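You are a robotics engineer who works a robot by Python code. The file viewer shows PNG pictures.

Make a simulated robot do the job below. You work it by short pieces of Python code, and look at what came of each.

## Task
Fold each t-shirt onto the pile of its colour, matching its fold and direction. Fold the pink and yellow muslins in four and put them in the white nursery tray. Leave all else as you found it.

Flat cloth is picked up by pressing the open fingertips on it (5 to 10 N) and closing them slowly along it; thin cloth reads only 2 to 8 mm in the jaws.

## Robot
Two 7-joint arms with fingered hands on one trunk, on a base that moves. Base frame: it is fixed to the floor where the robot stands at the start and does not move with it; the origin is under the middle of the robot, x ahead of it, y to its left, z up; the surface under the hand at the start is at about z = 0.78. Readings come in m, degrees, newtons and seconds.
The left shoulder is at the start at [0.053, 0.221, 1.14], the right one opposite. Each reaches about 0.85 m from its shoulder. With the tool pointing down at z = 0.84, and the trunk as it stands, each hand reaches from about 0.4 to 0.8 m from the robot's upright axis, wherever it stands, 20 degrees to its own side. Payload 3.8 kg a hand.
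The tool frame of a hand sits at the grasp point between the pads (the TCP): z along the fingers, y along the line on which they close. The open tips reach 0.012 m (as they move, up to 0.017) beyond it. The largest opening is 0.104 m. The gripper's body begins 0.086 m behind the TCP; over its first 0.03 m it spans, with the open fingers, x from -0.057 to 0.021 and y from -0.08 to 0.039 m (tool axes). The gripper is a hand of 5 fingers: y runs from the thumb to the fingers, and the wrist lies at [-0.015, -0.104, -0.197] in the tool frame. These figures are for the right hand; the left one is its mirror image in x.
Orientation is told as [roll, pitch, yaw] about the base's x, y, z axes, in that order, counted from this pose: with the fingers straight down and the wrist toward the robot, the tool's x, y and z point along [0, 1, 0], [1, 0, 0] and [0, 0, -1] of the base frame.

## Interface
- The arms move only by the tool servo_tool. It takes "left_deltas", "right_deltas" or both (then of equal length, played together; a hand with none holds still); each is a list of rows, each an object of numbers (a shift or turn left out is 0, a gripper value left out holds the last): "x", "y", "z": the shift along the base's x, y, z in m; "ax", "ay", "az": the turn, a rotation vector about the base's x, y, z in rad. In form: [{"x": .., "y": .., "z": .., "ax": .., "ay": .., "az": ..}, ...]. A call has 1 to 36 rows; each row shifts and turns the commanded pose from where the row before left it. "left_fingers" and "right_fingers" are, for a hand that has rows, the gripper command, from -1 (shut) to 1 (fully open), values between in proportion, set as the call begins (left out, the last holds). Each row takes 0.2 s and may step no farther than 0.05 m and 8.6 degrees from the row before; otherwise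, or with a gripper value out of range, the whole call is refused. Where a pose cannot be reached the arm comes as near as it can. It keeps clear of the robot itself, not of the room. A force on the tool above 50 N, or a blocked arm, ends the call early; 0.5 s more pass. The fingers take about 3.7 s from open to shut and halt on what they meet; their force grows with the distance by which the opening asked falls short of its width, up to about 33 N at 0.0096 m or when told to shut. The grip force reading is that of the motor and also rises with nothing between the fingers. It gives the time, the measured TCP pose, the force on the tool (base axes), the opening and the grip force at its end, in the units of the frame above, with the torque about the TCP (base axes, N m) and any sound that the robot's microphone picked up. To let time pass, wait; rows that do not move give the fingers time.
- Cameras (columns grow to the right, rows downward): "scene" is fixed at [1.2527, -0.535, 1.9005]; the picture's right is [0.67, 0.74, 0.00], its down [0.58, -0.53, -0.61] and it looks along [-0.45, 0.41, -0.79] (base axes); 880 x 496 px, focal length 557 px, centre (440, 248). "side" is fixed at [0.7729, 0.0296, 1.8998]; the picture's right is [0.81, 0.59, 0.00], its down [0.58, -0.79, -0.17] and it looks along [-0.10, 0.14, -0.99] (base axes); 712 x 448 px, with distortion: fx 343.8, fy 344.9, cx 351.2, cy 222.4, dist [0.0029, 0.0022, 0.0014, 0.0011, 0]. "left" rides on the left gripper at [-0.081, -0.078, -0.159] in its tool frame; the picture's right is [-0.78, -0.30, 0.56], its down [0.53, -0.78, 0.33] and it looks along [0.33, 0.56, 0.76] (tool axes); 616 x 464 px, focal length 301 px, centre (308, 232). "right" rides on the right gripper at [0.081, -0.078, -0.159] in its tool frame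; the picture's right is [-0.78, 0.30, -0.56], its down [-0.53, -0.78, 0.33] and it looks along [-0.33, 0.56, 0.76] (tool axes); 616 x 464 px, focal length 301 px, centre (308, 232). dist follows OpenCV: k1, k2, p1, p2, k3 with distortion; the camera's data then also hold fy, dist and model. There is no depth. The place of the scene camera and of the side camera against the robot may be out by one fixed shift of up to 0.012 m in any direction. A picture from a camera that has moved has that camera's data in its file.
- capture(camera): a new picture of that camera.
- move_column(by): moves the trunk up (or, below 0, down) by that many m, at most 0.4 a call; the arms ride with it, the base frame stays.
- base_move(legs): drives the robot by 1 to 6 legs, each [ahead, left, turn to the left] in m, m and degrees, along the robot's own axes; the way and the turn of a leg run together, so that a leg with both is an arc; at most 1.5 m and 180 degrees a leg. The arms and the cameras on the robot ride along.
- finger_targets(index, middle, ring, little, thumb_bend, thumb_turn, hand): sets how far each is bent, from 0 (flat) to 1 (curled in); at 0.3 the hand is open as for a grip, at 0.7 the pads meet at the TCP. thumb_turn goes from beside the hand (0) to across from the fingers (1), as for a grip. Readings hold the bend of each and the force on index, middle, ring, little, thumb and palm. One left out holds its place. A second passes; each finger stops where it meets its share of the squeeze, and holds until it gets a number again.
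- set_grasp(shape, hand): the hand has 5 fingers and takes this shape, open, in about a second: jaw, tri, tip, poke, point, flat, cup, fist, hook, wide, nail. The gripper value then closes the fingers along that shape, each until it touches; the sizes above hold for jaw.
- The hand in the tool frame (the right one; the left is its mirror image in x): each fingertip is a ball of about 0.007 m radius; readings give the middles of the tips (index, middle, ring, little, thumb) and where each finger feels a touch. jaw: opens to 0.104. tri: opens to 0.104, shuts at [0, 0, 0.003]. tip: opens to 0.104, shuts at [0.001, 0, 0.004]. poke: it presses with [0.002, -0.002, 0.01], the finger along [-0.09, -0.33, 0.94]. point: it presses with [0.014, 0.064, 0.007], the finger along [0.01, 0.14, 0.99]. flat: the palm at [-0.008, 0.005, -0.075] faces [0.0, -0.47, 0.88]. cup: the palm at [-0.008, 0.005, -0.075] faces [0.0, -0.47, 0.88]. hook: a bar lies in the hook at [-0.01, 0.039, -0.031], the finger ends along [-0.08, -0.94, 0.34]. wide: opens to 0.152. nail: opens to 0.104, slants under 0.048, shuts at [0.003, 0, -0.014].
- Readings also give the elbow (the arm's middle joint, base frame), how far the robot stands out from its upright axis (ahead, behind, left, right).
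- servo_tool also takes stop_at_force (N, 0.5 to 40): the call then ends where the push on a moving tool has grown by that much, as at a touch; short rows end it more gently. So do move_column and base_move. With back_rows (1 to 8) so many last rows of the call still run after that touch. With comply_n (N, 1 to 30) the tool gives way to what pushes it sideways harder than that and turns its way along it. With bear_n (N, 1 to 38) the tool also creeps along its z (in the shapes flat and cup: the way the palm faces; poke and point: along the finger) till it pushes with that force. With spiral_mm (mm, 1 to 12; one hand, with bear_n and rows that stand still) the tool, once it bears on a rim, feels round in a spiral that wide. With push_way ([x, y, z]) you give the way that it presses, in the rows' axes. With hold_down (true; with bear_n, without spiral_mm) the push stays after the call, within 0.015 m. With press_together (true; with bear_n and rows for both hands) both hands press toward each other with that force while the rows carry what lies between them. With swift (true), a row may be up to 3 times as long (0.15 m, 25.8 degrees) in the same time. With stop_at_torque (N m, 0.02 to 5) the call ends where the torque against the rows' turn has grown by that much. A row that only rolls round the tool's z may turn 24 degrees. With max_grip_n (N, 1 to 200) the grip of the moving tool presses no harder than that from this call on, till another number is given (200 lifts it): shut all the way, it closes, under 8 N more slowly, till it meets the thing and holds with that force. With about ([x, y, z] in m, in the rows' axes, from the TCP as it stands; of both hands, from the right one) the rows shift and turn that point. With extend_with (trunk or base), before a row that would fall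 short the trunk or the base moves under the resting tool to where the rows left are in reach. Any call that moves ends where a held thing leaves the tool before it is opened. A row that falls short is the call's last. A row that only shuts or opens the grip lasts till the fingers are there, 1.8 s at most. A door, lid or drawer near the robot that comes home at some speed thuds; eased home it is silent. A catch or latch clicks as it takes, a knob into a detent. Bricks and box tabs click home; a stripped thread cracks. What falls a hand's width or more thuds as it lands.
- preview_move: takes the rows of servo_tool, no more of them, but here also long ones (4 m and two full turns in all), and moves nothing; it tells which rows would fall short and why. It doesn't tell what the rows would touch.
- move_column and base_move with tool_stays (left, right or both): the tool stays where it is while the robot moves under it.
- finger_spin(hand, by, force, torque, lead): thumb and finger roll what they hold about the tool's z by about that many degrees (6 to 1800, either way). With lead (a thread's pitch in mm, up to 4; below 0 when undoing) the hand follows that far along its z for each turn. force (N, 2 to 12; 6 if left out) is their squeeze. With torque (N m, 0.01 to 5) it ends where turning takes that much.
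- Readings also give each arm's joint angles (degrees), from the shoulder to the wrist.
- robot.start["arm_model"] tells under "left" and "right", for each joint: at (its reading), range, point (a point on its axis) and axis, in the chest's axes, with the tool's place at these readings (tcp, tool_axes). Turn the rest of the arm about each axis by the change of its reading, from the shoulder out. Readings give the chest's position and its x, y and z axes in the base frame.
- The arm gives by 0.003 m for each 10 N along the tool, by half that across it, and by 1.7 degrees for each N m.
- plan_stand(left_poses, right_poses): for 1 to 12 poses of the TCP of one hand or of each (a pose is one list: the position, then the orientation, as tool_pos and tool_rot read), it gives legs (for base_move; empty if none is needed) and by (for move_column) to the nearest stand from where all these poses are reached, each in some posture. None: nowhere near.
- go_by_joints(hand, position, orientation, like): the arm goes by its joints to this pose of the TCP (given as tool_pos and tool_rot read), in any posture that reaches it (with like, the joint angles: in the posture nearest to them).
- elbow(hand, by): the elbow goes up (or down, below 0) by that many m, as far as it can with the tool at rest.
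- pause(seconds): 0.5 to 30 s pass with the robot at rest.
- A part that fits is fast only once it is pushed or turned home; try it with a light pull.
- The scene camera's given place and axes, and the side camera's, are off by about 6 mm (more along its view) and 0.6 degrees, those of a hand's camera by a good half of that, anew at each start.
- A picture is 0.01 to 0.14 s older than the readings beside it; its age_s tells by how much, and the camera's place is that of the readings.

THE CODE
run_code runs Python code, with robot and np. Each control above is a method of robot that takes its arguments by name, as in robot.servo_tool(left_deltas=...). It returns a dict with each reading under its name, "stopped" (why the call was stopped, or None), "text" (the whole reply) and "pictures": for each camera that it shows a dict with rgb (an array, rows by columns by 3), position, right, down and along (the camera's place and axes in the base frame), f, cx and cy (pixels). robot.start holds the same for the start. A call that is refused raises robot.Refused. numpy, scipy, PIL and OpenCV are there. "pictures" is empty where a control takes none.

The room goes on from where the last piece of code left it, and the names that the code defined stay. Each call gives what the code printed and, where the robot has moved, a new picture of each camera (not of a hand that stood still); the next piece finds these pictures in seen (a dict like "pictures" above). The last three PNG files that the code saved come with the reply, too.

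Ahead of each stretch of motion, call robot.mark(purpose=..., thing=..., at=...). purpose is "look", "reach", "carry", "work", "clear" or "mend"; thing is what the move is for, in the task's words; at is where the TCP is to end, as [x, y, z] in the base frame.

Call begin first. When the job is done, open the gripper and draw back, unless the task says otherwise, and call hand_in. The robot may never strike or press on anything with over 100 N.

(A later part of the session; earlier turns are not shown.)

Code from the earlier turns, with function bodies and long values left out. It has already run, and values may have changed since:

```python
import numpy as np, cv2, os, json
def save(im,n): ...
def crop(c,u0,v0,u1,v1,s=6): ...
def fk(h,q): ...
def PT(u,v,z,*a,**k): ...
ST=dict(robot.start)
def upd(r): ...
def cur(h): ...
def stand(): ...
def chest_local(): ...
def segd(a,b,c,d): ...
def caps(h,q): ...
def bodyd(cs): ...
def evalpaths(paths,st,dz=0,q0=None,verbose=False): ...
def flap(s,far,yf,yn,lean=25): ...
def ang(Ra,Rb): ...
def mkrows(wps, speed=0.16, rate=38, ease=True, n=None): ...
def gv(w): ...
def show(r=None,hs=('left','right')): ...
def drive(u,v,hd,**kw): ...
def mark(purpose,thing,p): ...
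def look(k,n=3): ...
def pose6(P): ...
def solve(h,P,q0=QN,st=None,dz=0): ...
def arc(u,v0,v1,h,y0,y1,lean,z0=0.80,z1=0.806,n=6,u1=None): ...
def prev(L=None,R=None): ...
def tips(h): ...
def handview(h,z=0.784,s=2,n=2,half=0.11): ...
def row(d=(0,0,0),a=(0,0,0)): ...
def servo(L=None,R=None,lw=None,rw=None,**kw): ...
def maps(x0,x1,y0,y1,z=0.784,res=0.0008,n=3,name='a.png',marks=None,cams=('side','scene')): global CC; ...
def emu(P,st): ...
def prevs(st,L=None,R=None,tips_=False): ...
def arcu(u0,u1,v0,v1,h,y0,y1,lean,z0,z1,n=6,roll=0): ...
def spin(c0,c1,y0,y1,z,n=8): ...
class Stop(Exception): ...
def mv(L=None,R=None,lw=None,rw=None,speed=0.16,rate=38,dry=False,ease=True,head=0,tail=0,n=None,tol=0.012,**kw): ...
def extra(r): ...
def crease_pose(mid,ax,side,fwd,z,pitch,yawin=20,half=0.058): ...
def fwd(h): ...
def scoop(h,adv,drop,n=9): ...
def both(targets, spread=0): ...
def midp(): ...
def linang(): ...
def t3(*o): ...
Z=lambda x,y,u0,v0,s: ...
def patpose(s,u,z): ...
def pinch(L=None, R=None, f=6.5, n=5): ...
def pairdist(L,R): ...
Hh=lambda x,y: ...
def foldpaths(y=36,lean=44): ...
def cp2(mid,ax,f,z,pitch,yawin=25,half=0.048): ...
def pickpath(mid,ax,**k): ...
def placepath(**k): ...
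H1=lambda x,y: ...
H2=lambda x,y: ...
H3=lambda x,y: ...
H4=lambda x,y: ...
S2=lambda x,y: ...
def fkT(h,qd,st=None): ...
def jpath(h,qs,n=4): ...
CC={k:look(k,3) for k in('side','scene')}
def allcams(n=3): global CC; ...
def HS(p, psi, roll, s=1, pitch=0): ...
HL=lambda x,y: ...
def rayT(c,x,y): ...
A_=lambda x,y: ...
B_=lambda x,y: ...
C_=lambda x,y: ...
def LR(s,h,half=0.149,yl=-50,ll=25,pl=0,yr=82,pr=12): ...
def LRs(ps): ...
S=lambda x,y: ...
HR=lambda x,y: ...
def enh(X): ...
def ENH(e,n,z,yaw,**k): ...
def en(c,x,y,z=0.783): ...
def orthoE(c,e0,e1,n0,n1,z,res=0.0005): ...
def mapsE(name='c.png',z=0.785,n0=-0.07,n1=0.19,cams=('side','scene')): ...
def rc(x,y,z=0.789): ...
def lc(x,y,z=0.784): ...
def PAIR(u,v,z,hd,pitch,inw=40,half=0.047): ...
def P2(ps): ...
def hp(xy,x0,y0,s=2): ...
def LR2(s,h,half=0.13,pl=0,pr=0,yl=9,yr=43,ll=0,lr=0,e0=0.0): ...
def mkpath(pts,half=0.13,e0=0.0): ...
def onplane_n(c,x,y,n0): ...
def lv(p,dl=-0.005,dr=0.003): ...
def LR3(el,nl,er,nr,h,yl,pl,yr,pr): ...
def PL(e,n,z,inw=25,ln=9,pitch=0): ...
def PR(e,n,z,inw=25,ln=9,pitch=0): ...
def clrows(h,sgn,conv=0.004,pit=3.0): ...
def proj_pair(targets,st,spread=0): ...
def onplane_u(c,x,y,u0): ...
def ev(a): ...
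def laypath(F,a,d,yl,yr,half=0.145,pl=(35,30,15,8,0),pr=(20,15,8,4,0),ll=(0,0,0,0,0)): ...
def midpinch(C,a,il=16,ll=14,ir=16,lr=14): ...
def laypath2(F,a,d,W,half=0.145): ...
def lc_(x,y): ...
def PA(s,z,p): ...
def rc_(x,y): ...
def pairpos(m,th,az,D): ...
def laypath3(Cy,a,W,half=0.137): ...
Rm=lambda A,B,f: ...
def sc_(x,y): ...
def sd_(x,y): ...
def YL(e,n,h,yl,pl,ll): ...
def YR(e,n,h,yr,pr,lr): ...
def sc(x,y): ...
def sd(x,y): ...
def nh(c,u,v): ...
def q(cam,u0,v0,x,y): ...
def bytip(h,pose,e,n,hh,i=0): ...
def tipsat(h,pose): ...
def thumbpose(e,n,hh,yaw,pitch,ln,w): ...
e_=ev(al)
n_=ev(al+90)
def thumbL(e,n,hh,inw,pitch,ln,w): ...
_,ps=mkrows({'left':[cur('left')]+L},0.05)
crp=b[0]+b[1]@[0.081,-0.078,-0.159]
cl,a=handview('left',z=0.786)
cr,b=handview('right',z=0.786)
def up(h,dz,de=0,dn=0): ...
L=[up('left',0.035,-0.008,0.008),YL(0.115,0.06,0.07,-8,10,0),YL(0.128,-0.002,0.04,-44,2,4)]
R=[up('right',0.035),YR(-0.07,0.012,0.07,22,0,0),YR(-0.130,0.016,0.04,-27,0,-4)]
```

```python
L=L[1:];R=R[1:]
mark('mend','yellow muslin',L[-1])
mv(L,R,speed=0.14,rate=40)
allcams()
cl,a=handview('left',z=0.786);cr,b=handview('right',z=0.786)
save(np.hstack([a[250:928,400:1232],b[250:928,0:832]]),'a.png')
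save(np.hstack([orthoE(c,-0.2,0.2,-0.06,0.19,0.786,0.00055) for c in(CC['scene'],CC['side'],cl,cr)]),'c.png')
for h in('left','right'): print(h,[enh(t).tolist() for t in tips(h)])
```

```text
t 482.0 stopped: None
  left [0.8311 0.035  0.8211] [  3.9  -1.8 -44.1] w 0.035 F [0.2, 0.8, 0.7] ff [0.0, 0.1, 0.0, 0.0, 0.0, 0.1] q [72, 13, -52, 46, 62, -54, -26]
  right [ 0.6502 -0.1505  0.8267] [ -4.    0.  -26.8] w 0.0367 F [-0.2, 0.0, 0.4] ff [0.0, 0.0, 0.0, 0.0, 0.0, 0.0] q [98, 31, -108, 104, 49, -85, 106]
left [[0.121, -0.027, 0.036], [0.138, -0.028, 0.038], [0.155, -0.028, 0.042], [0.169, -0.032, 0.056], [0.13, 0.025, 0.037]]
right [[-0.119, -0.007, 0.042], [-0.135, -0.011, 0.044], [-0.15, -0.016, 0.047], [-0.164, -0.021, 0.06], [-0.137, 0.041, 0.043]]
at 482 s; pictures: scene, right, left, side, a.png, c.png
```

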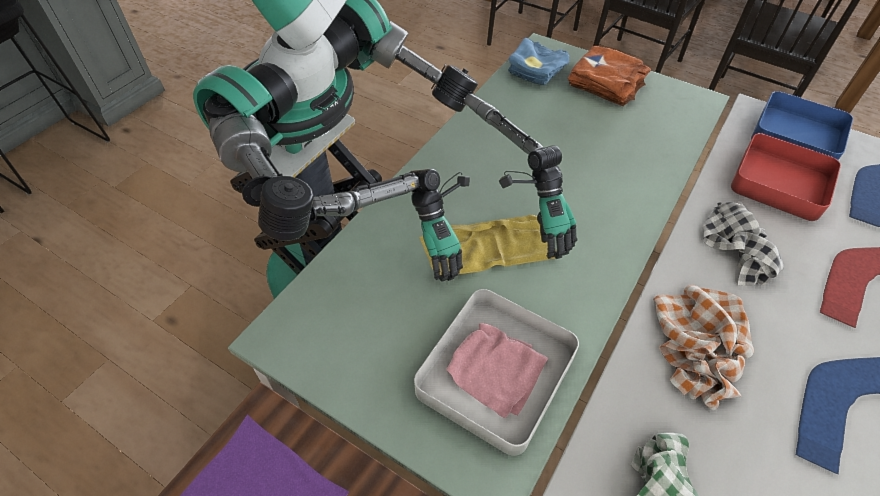

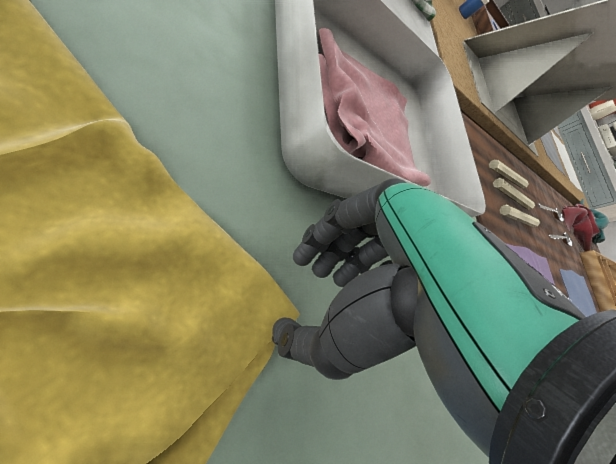

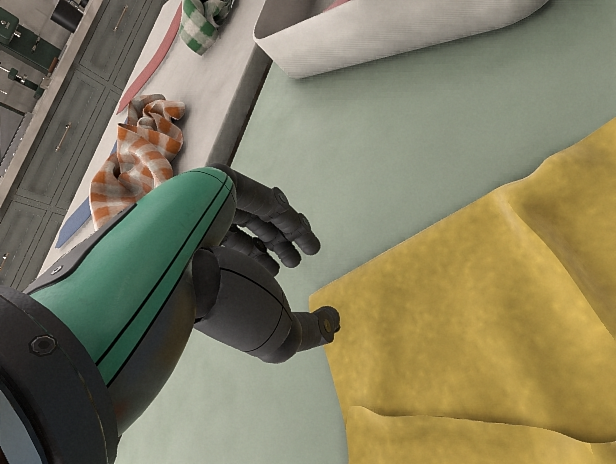

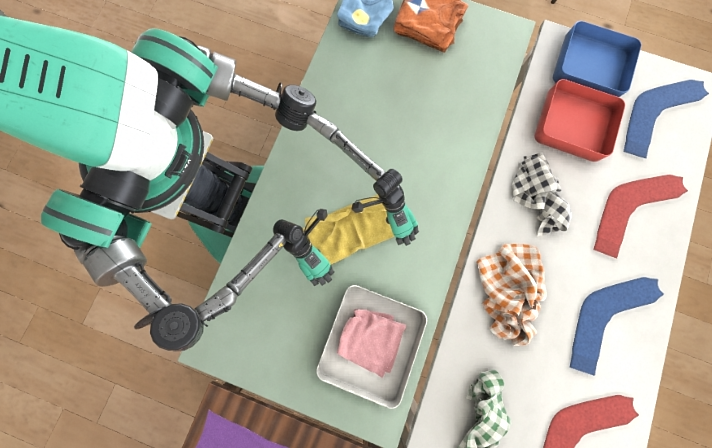

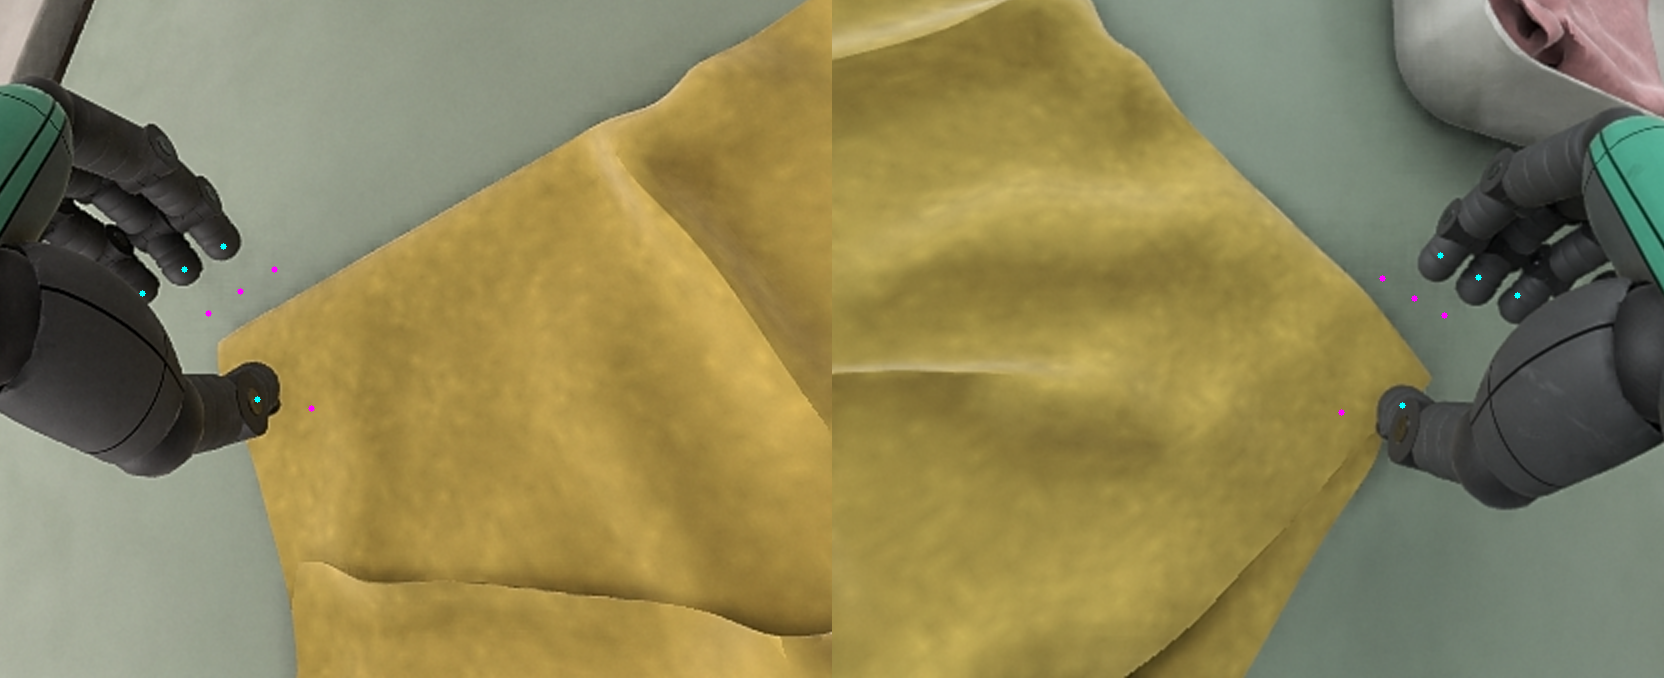

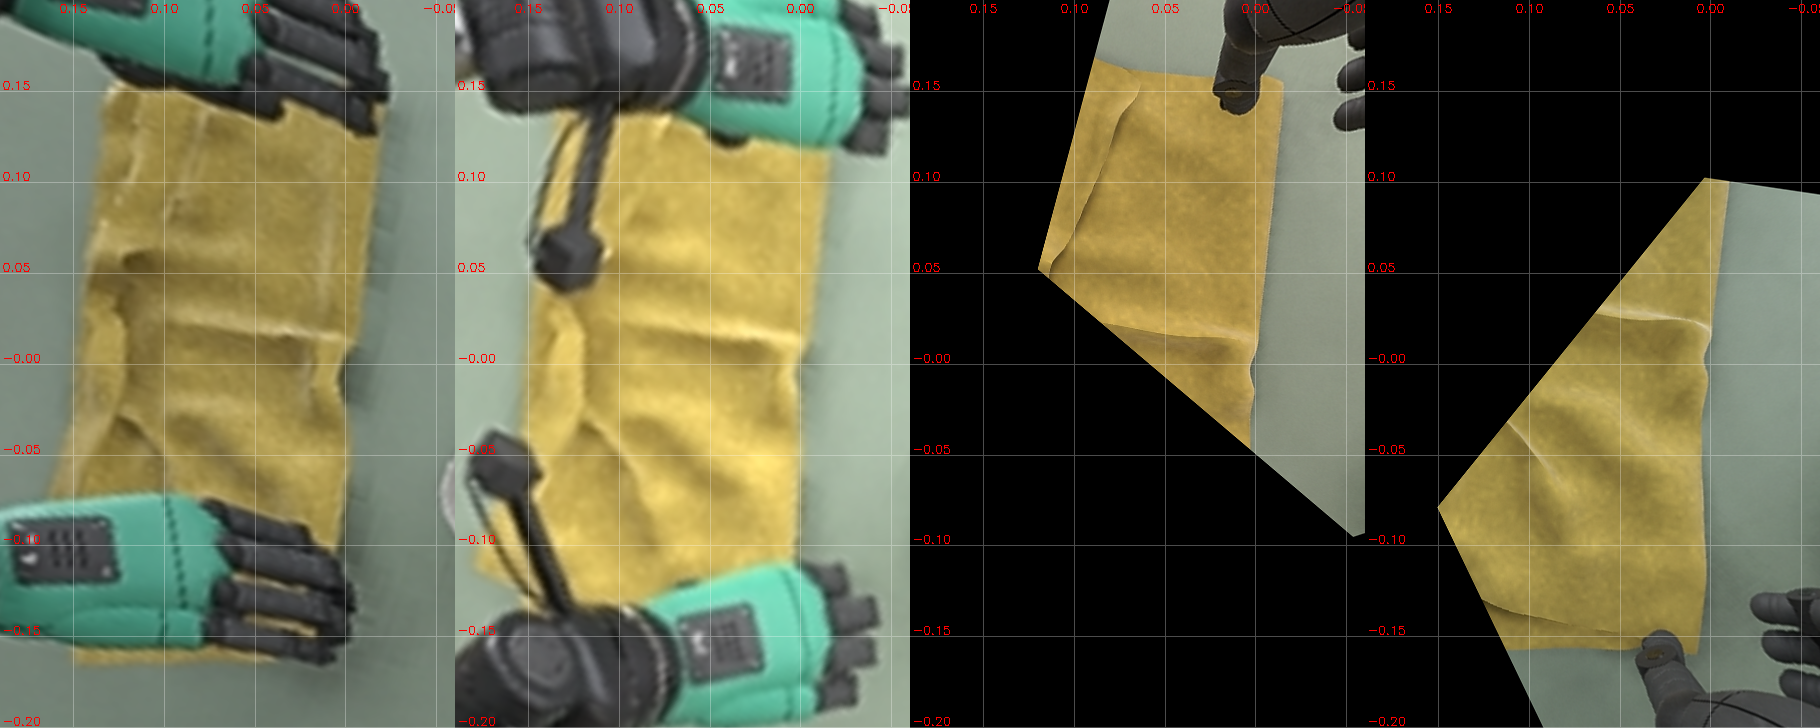

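```python
mark('reach','yellow muslin',cur('left')[0]+[0,0,-0.028])
pinch(L=(-0.007*n_+[0,0,-0.026],0),R=(0.006*e_-0.005*n_+[0,0,-0.025],0),f=6.5)
mark('mend','yellow muslin',cur('left')[0]+[0,0,0.04])
mv([up('left',0.04,0.003,0.004)],[up('right',0.04,0.0,0.0)],speed=0.07)
allcams()
save(np.hstack([crop(CC['left'],200,150,616,464,2),crop(CC['right'],0,150,416,464,2)]),'a.png')
save(crop(CC['scene'],400,170,600,300,7),'b.png')
for h in('left','right'): print(h,enh(cur(h)[0]))
```

```text
t 482.9 stopped: None
  left [0.8364 0.0305 0.7927] [  4.  -2. -44.] w 0.035 F [0.1, 0.5, 5.1] ff [0.0, 0.0, 0.0, 0.1, 1.9, 0.1] q [72, 9, -51, 36, 63, -50, -32]
  right [ 0.6581 -0.1487  0.797 ] [ -3.8  -0.1 -26.8] w 0.0375 F [0.2, -0.4, 8.4] ff [2.7, 0.1, 0.0, 0.1, 0.0, 0.1] q [95, 29, -109, 99, 46, -82, 107]
t 486.7 stopped: None
  left [0.8369 0.0292 0.7917] [  4.   -2.2 -44. ] w 0.0 F [-0.2, -0.3, 6.3] ff [0.0, 0.0, 0.1, 0.1, 0.0, 0.0] q [72, 8, -51, 36, 63, -50, -32]
  right [ 0.6579 -0.1494  0.7977] [ -4.   -0.2 -27. ] w 0.0 F [-0.2, -1.4, 6.3] ff [0.0, 3.3, 0.1, 0.0, 0.0, 0.0] q [95, 30, -109, 99, 46, -82, 107]
t 488.2 stopped: None
  left [0.8364 0.0356 0.8277] [  3.9  -1.9 -44. ] w 0.0 F [0.3, 0.3, 0.5] ff [0.0, 0.1, 0.0, 0.0, 0.0, 0.1] q [73, 12, -51, 44, 62, -55, -27]
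  right [ 0.6581 -0.1497  0.8345] [ -4.    0.  -26.8] w 0.0 F [0.2, 0.2, -0.2] ff [0.0, 0.1, 0.0, 0.1, 0.0, 0.0] q [98, 31, -106, 102, 49, -85, 104]
left [ 0.132 -0.005  0.047]
right [-0.125  0.01   0.053]
at 488 s; pictures: scene, right, left, side, a.png, b.png
```

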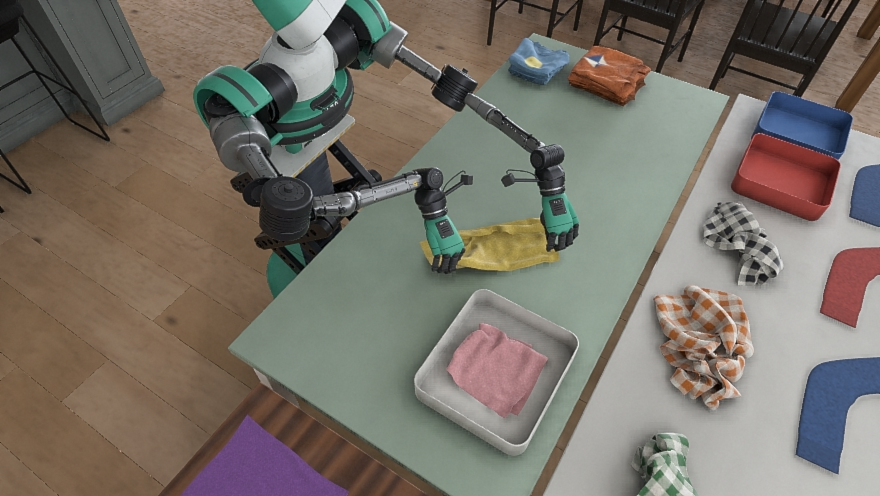

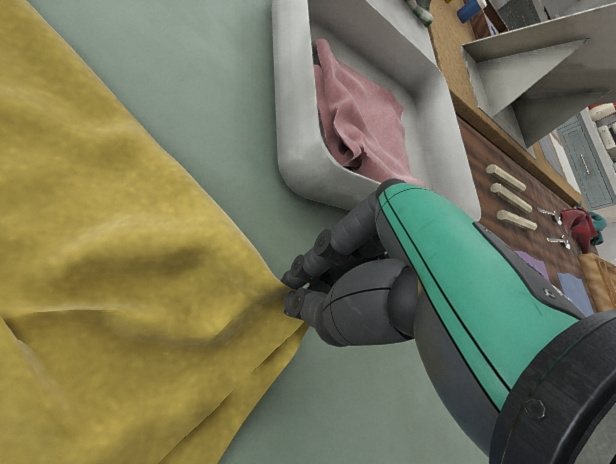

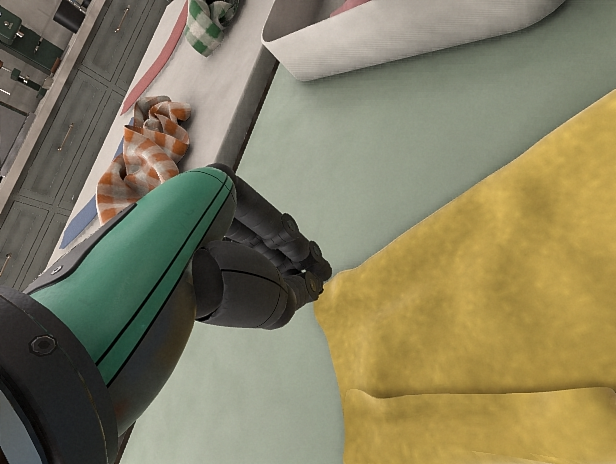

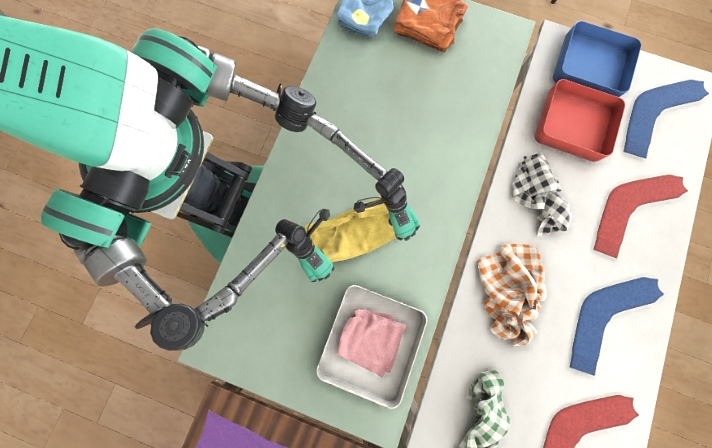

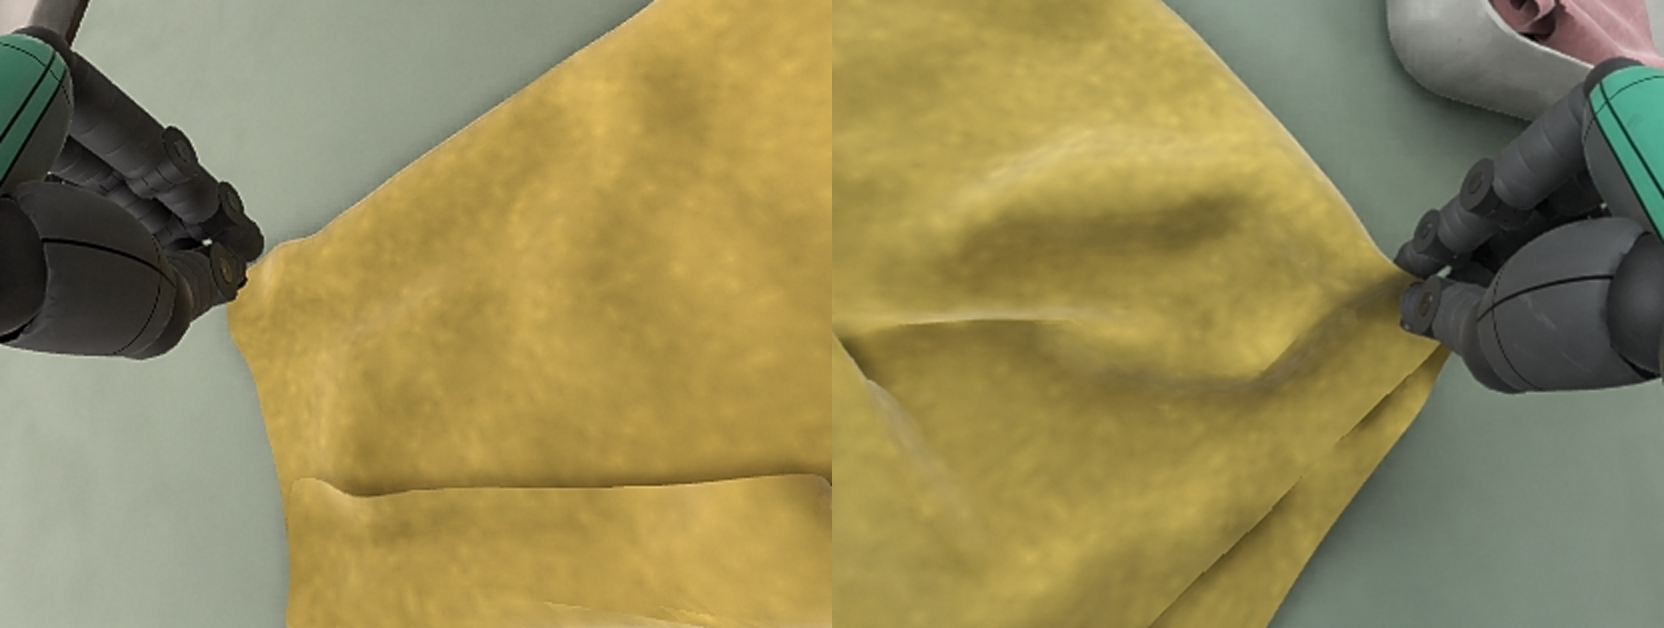

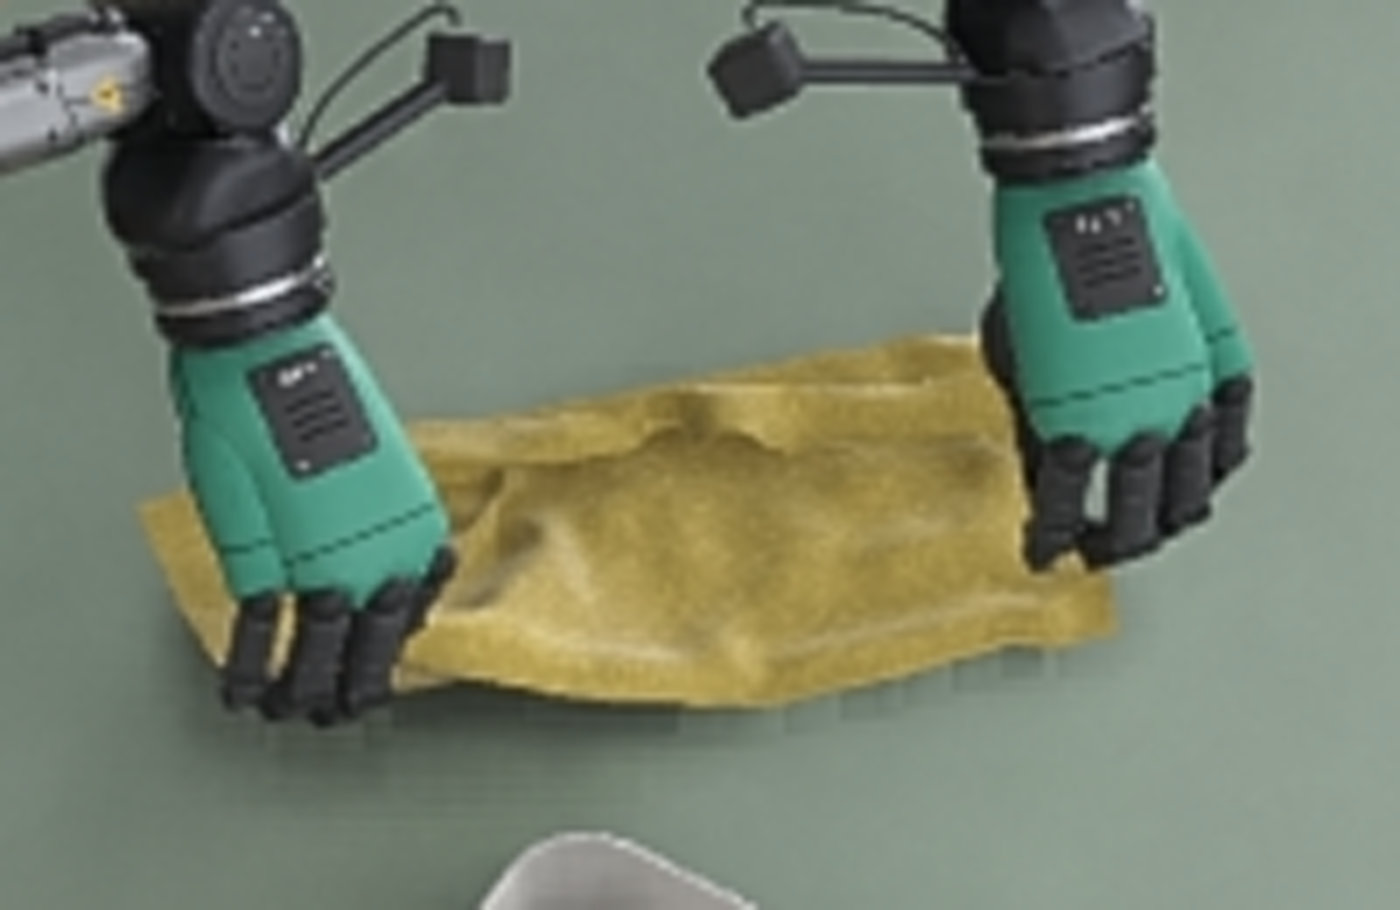

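```python
cl,a=handview('left',z=0.786,s=3)
save(a[600:1200,700:1500],'a.png')
save(np.hstack([orthoE(c,0.0,0.2,-0.07,0.15,0.786,0.0004) for c in(CC['scene'],CC['side'],cl)]),'c.png')
print([enh(t).tolist() for t in tips('left')]);print([enh(t).tolist() for t in tips('right')])
print({k:v for k,v in ST.items() if 'grip' in k or 'finger' in k or 'bend' in k})
```

```text
[[0.125, -0.008, 0.042], [0.143, -0.009, 0.044], [0.159, -0.009, 0.048], [0.174, -0.012, 0.061], [0.133, -0.006, 0.046]]
[[-0.117, 0.008, 0.048], [-0.136, 0.004, 0.049], [-0.15, 0.006, 0.054], [-0.165, -0.001, 0.069], [-0.128, 0.017, 0.051]]
{'left_grip_width': 0.0, 'left_gripper_force': 12.3, 'left_bend': [0.7, 0.71, 0.71, 0.71, 0.71, 1.0], 'left_finger forces': [0.0, 0.1, 0.0, 0.0, 0.0, 0.1], 'left_fingertips': [[-0.007, 0.0034, 0.0047], [0.0111, 0.0025, 0.004], [0.0273, 0.0017, 0.0003], [0.0435, 0.005, -0.0108], [0.0007, 0.0007, 0.0004]], 'right_grip_width': 0.0, 'right_gripper_force': 33.0, 'right_bend': [0.69, 0.7, 0.72, 0.72, 0.7, 1.0], 'right_finger forces': [0.0, 0.1, 0.0, 0.1, 0.0, 0.0], 'right_fingertips': [[0.007, 0.004, 0.0048], [-0.0121, 0.0041, 0.0054], [-0.0263, -0.0013, 0.0012], [-0.0425, 0.0016, -0.0125], [-0.0014, -0.0069, 0.003]]}
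at 488 s; pictures: a.png, c.png
```

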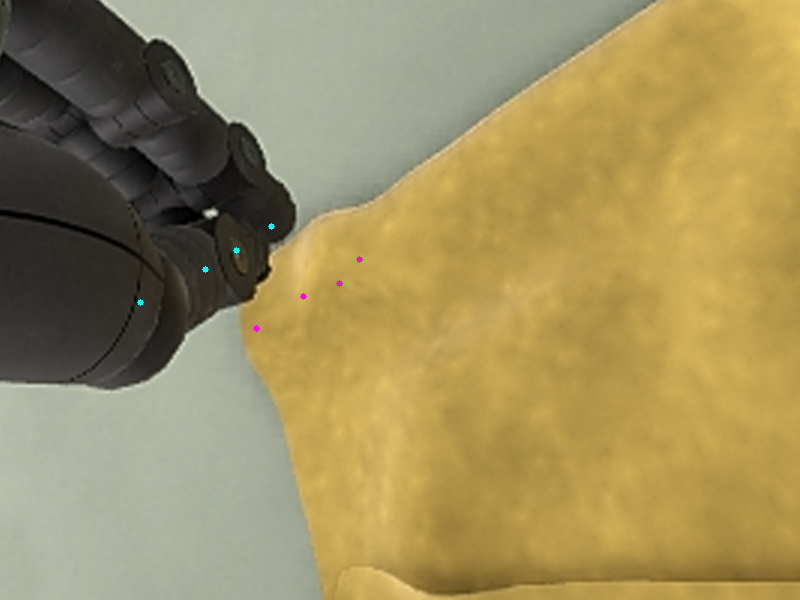

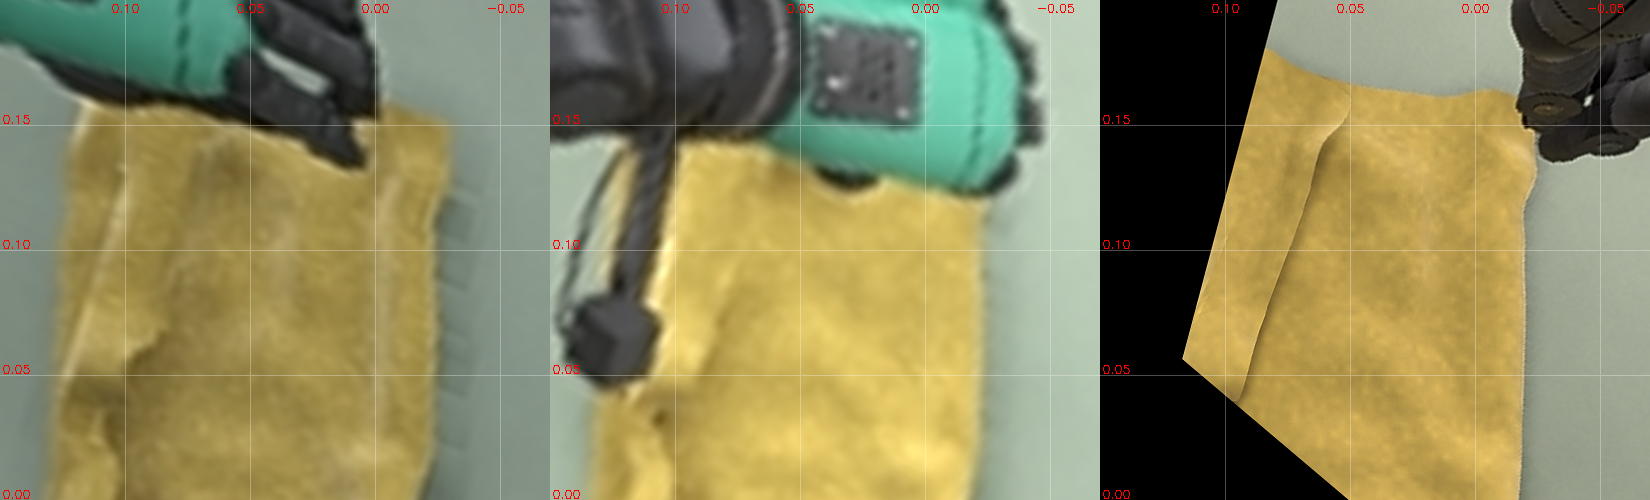

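```python
L=[YL(0.131,-0.014,0.034,-43,-3.5,2)]
mark('mend','yellow muslin',L[0][0]+[0,0,-0.022])
mv(L,lw=0.045,speed=0.03,tail=3)
print([enh(t).tolist() for t in tips('left')])
pinch(L=([0,0,-0.020],0),f=7)
print(ST['left_gripper_force'],ST['left_fingertips'])
mv([up('left',0.038,0.0,0.010)],speed=0.07)
print(ST['left_gripper_force'],ST['right_gripper_force'])
allcams()
save(np.hstack([crop(CC['left'],200,150,616,464,2),crop(CC['right'],0,150,416,464,2)]),'a.png')
save(crop(CC['scene'],400,170,600,300,7),'b.png')
for h in('left','right'): print(h,enh(cur(h)[0]))
```

```text
t 489.9 stopped: None
  left [0.8416 0.0291 0.8149] [  2.3   3.7 -43.2] w 0.0451 F [0.3, 0.0, 0.7] ff [0.1, 0.0, 0.0, 0.0, 0.0, 0.0] q [83, -2, -55, 14, 70, -54, -38]
[[0.123, -0.042, 0.029], [0.14, -0.042, 0.029], [0.156, -0.045, 0.034], [0.17, -0.048, 0.045], [0.131, 0.017, 0.033]]
  > left hand out of reach, approached as far as the arm can: row 1 (row 1: the arm is stretched; short by 0.008 m and 0.0 degrees)
t 490.5 stopped: None
  left [0.84   0.0288 0.8079] [  2.2   3.7 -43.1] w 0.0451 F [0.2, 0.2, 0.7] ff [0.0, 0.0, 0.1, 0.1, 0.1, 0.0] q [82, -1, -55, 15, 70, -53, -38]
  > left hand out of reach, approached as far as the arm can: row 4 (row 4: the arm is stretched; short by 0.0 m and 0.0 degrees)
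t 493.5 stopped: None
  left [0.8387 0.029  0.8002] [  2.3   3.6 -43.2] w 0.0 F [0.3, 0.2, 0.7] ff [0.1, 0.1, 0.0, 0.1, 0.1, 0.0] q [81, -1, -55, 14, 70, -52, -38]
13.5 [[-0.0062, 0.0077, 0.0031], [0.0109, 0.0034, 0.0046], [0.027, 0.0039, -0.0004], [0.0419, 0.0054, -0.0118], [-0.0012, -0.003, 0.0019]]
t 495.0 stopped: None
  left [0.832  0.0359 0.8381] [  2.2   3.7 -43.3] w 0.0 F [0.1, 0.2, 0.7] ff [0.1, 0.0, 0.1, 0.0, 0.0, 0.1] q [79, 9, -56, 36, 66, -59, -27]
3.0 33.3
left [ 0.129 -0.002  0.057]
right [-0.125  0.01   0.053]
at 495 s; pictures: scene, left, side, a.png, b.png
```

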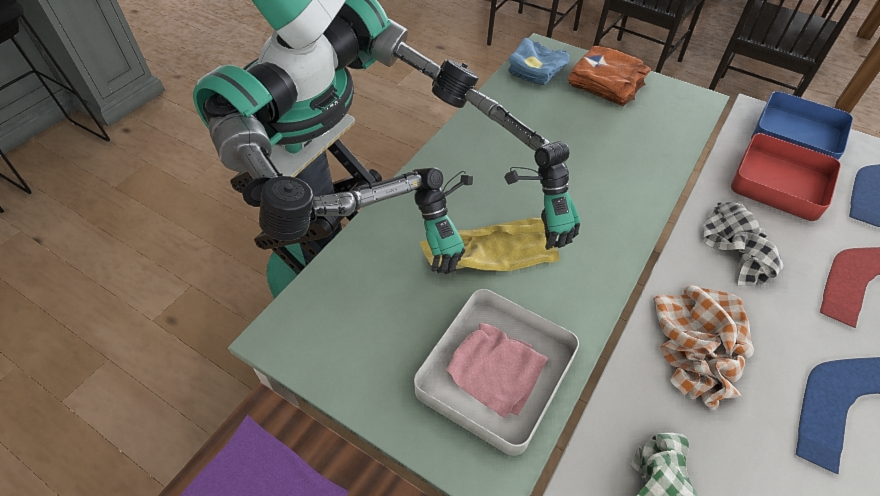

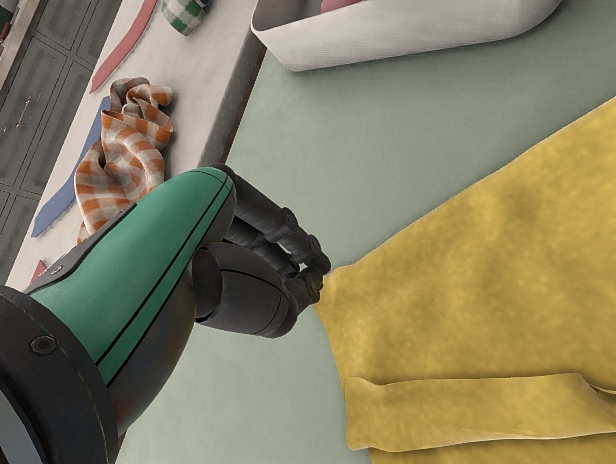

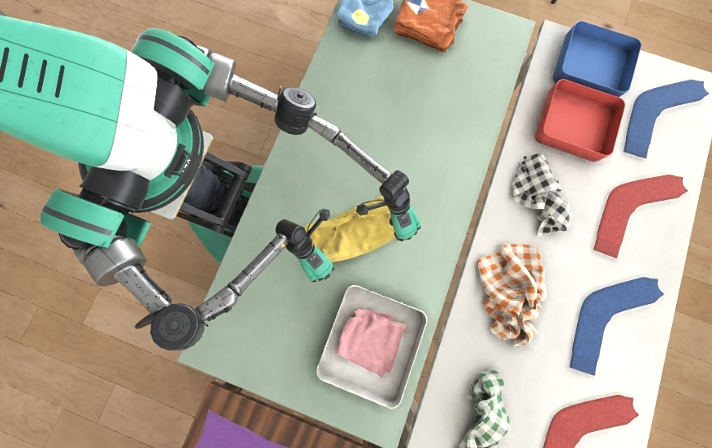

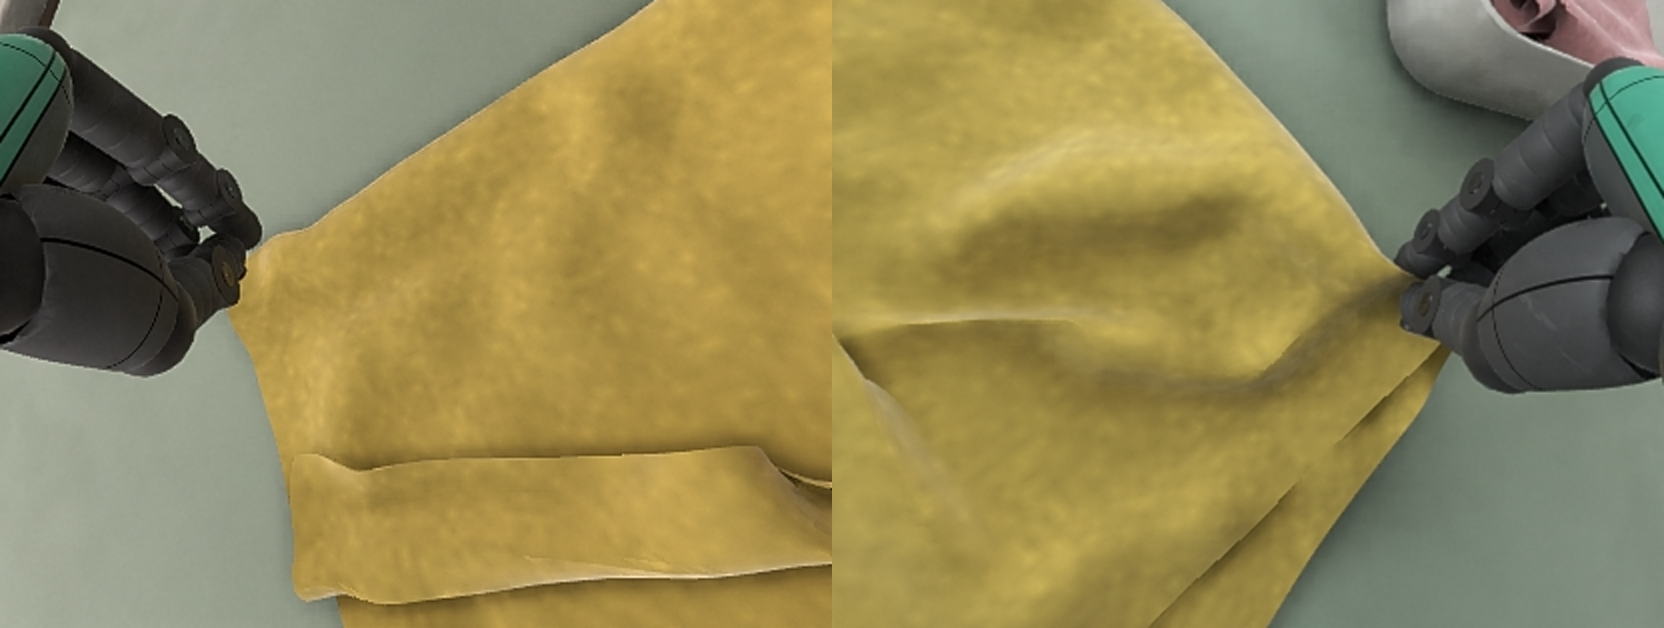

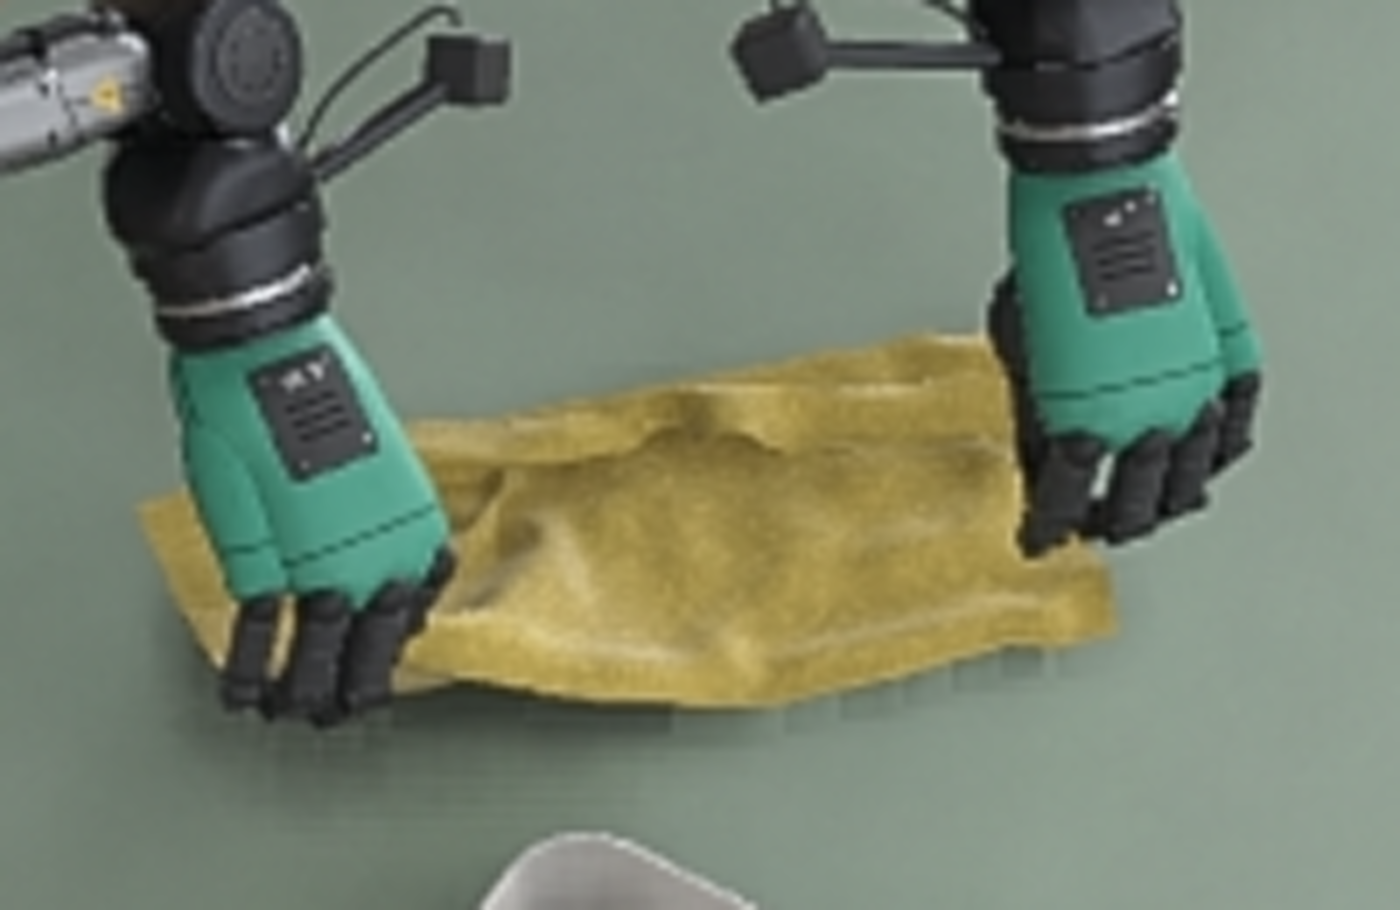

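```python
def YL2(e,n,h,y,p,l): q=ev(y-90);return ENH(e,n,0.781+h,y,pitch=p,lean=(q[0],q[1],l))
for y,p,l in[(-28,-2,4),(-22,-2,4),(-28,-1,8),(-22,-1,7)]:
    print(y,p,l,mv([YL2(0.130,-0.014,0.034,y,p,l),YL2(0.130,-0.014,0.003,y,p,l)],dry=True))
```

```text
rows 5 every row is in reach
-28 -2 4 True
rows 5 every row is in reach
-22 -2 4 True
rows 5 every row is in reach
-28 -1 8 True
rows 6 every row is in reach
-22 -1 7 True
at 495 s; pictures: scene, side
```

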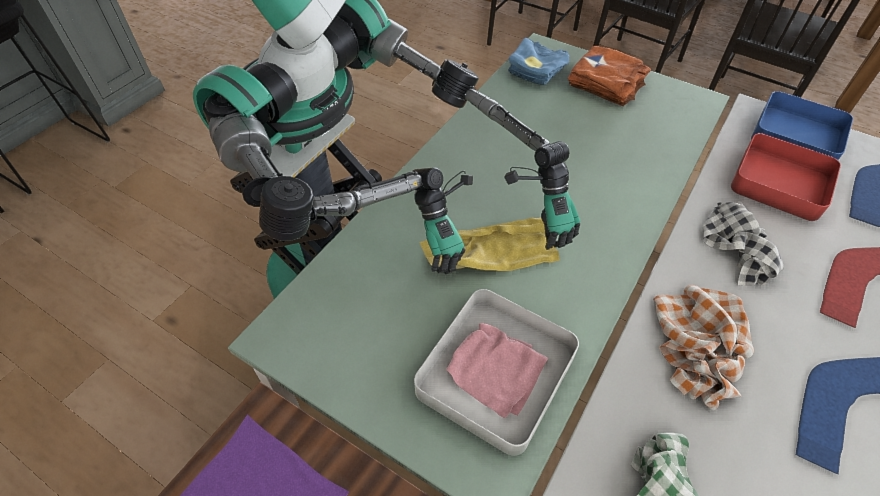

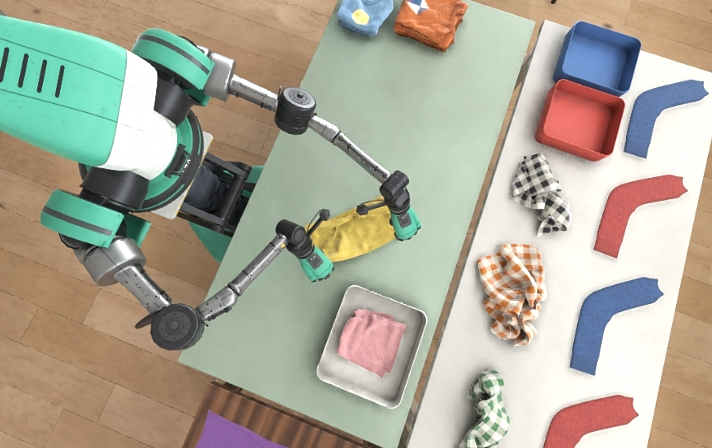

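```python
L=[YL2(0.130,-0.012,0.034,-26,-2.5,4)]
assert mv(L+[YL2(0.130,-0.012,0.002,-26,-2.5,4)],dry=True)
mark('mend','yellow muslin',L[0][0]+[0,0,-0.022])
mv(L,lw=0.046,speed=0.03,tail=2)
d=np.array([0,0,-0.020])
servo([row(d*0.65),row(d*0.35),row(),row()],bear_n=7)
print([enh(t).tolist() for t in tips('left')])
save(crop(look('left',2),200,150,616,464,3),'a.png')
```

```text
rows 5 every row is in reach
t 496.8 stopped: None
  left [0.8407 0.0296 0.8157] [  3.7   2.6 -25.6] w 0.0454 F [0.0, 0.1, 0.8] ff [0.0, 0.1, 0.0, 0.0, 0.1, 0.0] q [76, 9, -61, 40, 53, -54, 0]
t 497.8 stopped: None
  left [0.8412 0.0295 0.7931] [  3.7   2.3 -25.7] w 0.0456 F [0.8, 0.5, 6.0] ff [4.9, 0.0, 0.1, 0.1, 0.0, 0.0] q [75, 7, -60, 36, 53, -51, -2]
[[0.133, -0.042, 0.006], [0.15, -0.038, 0.008], [0.165, -0.035, 0.012], [0.179, -0.035, 0.026], [0.123, 0.017, 0.01]]
at 498 s; pictures: scene, left, side, a.png
```

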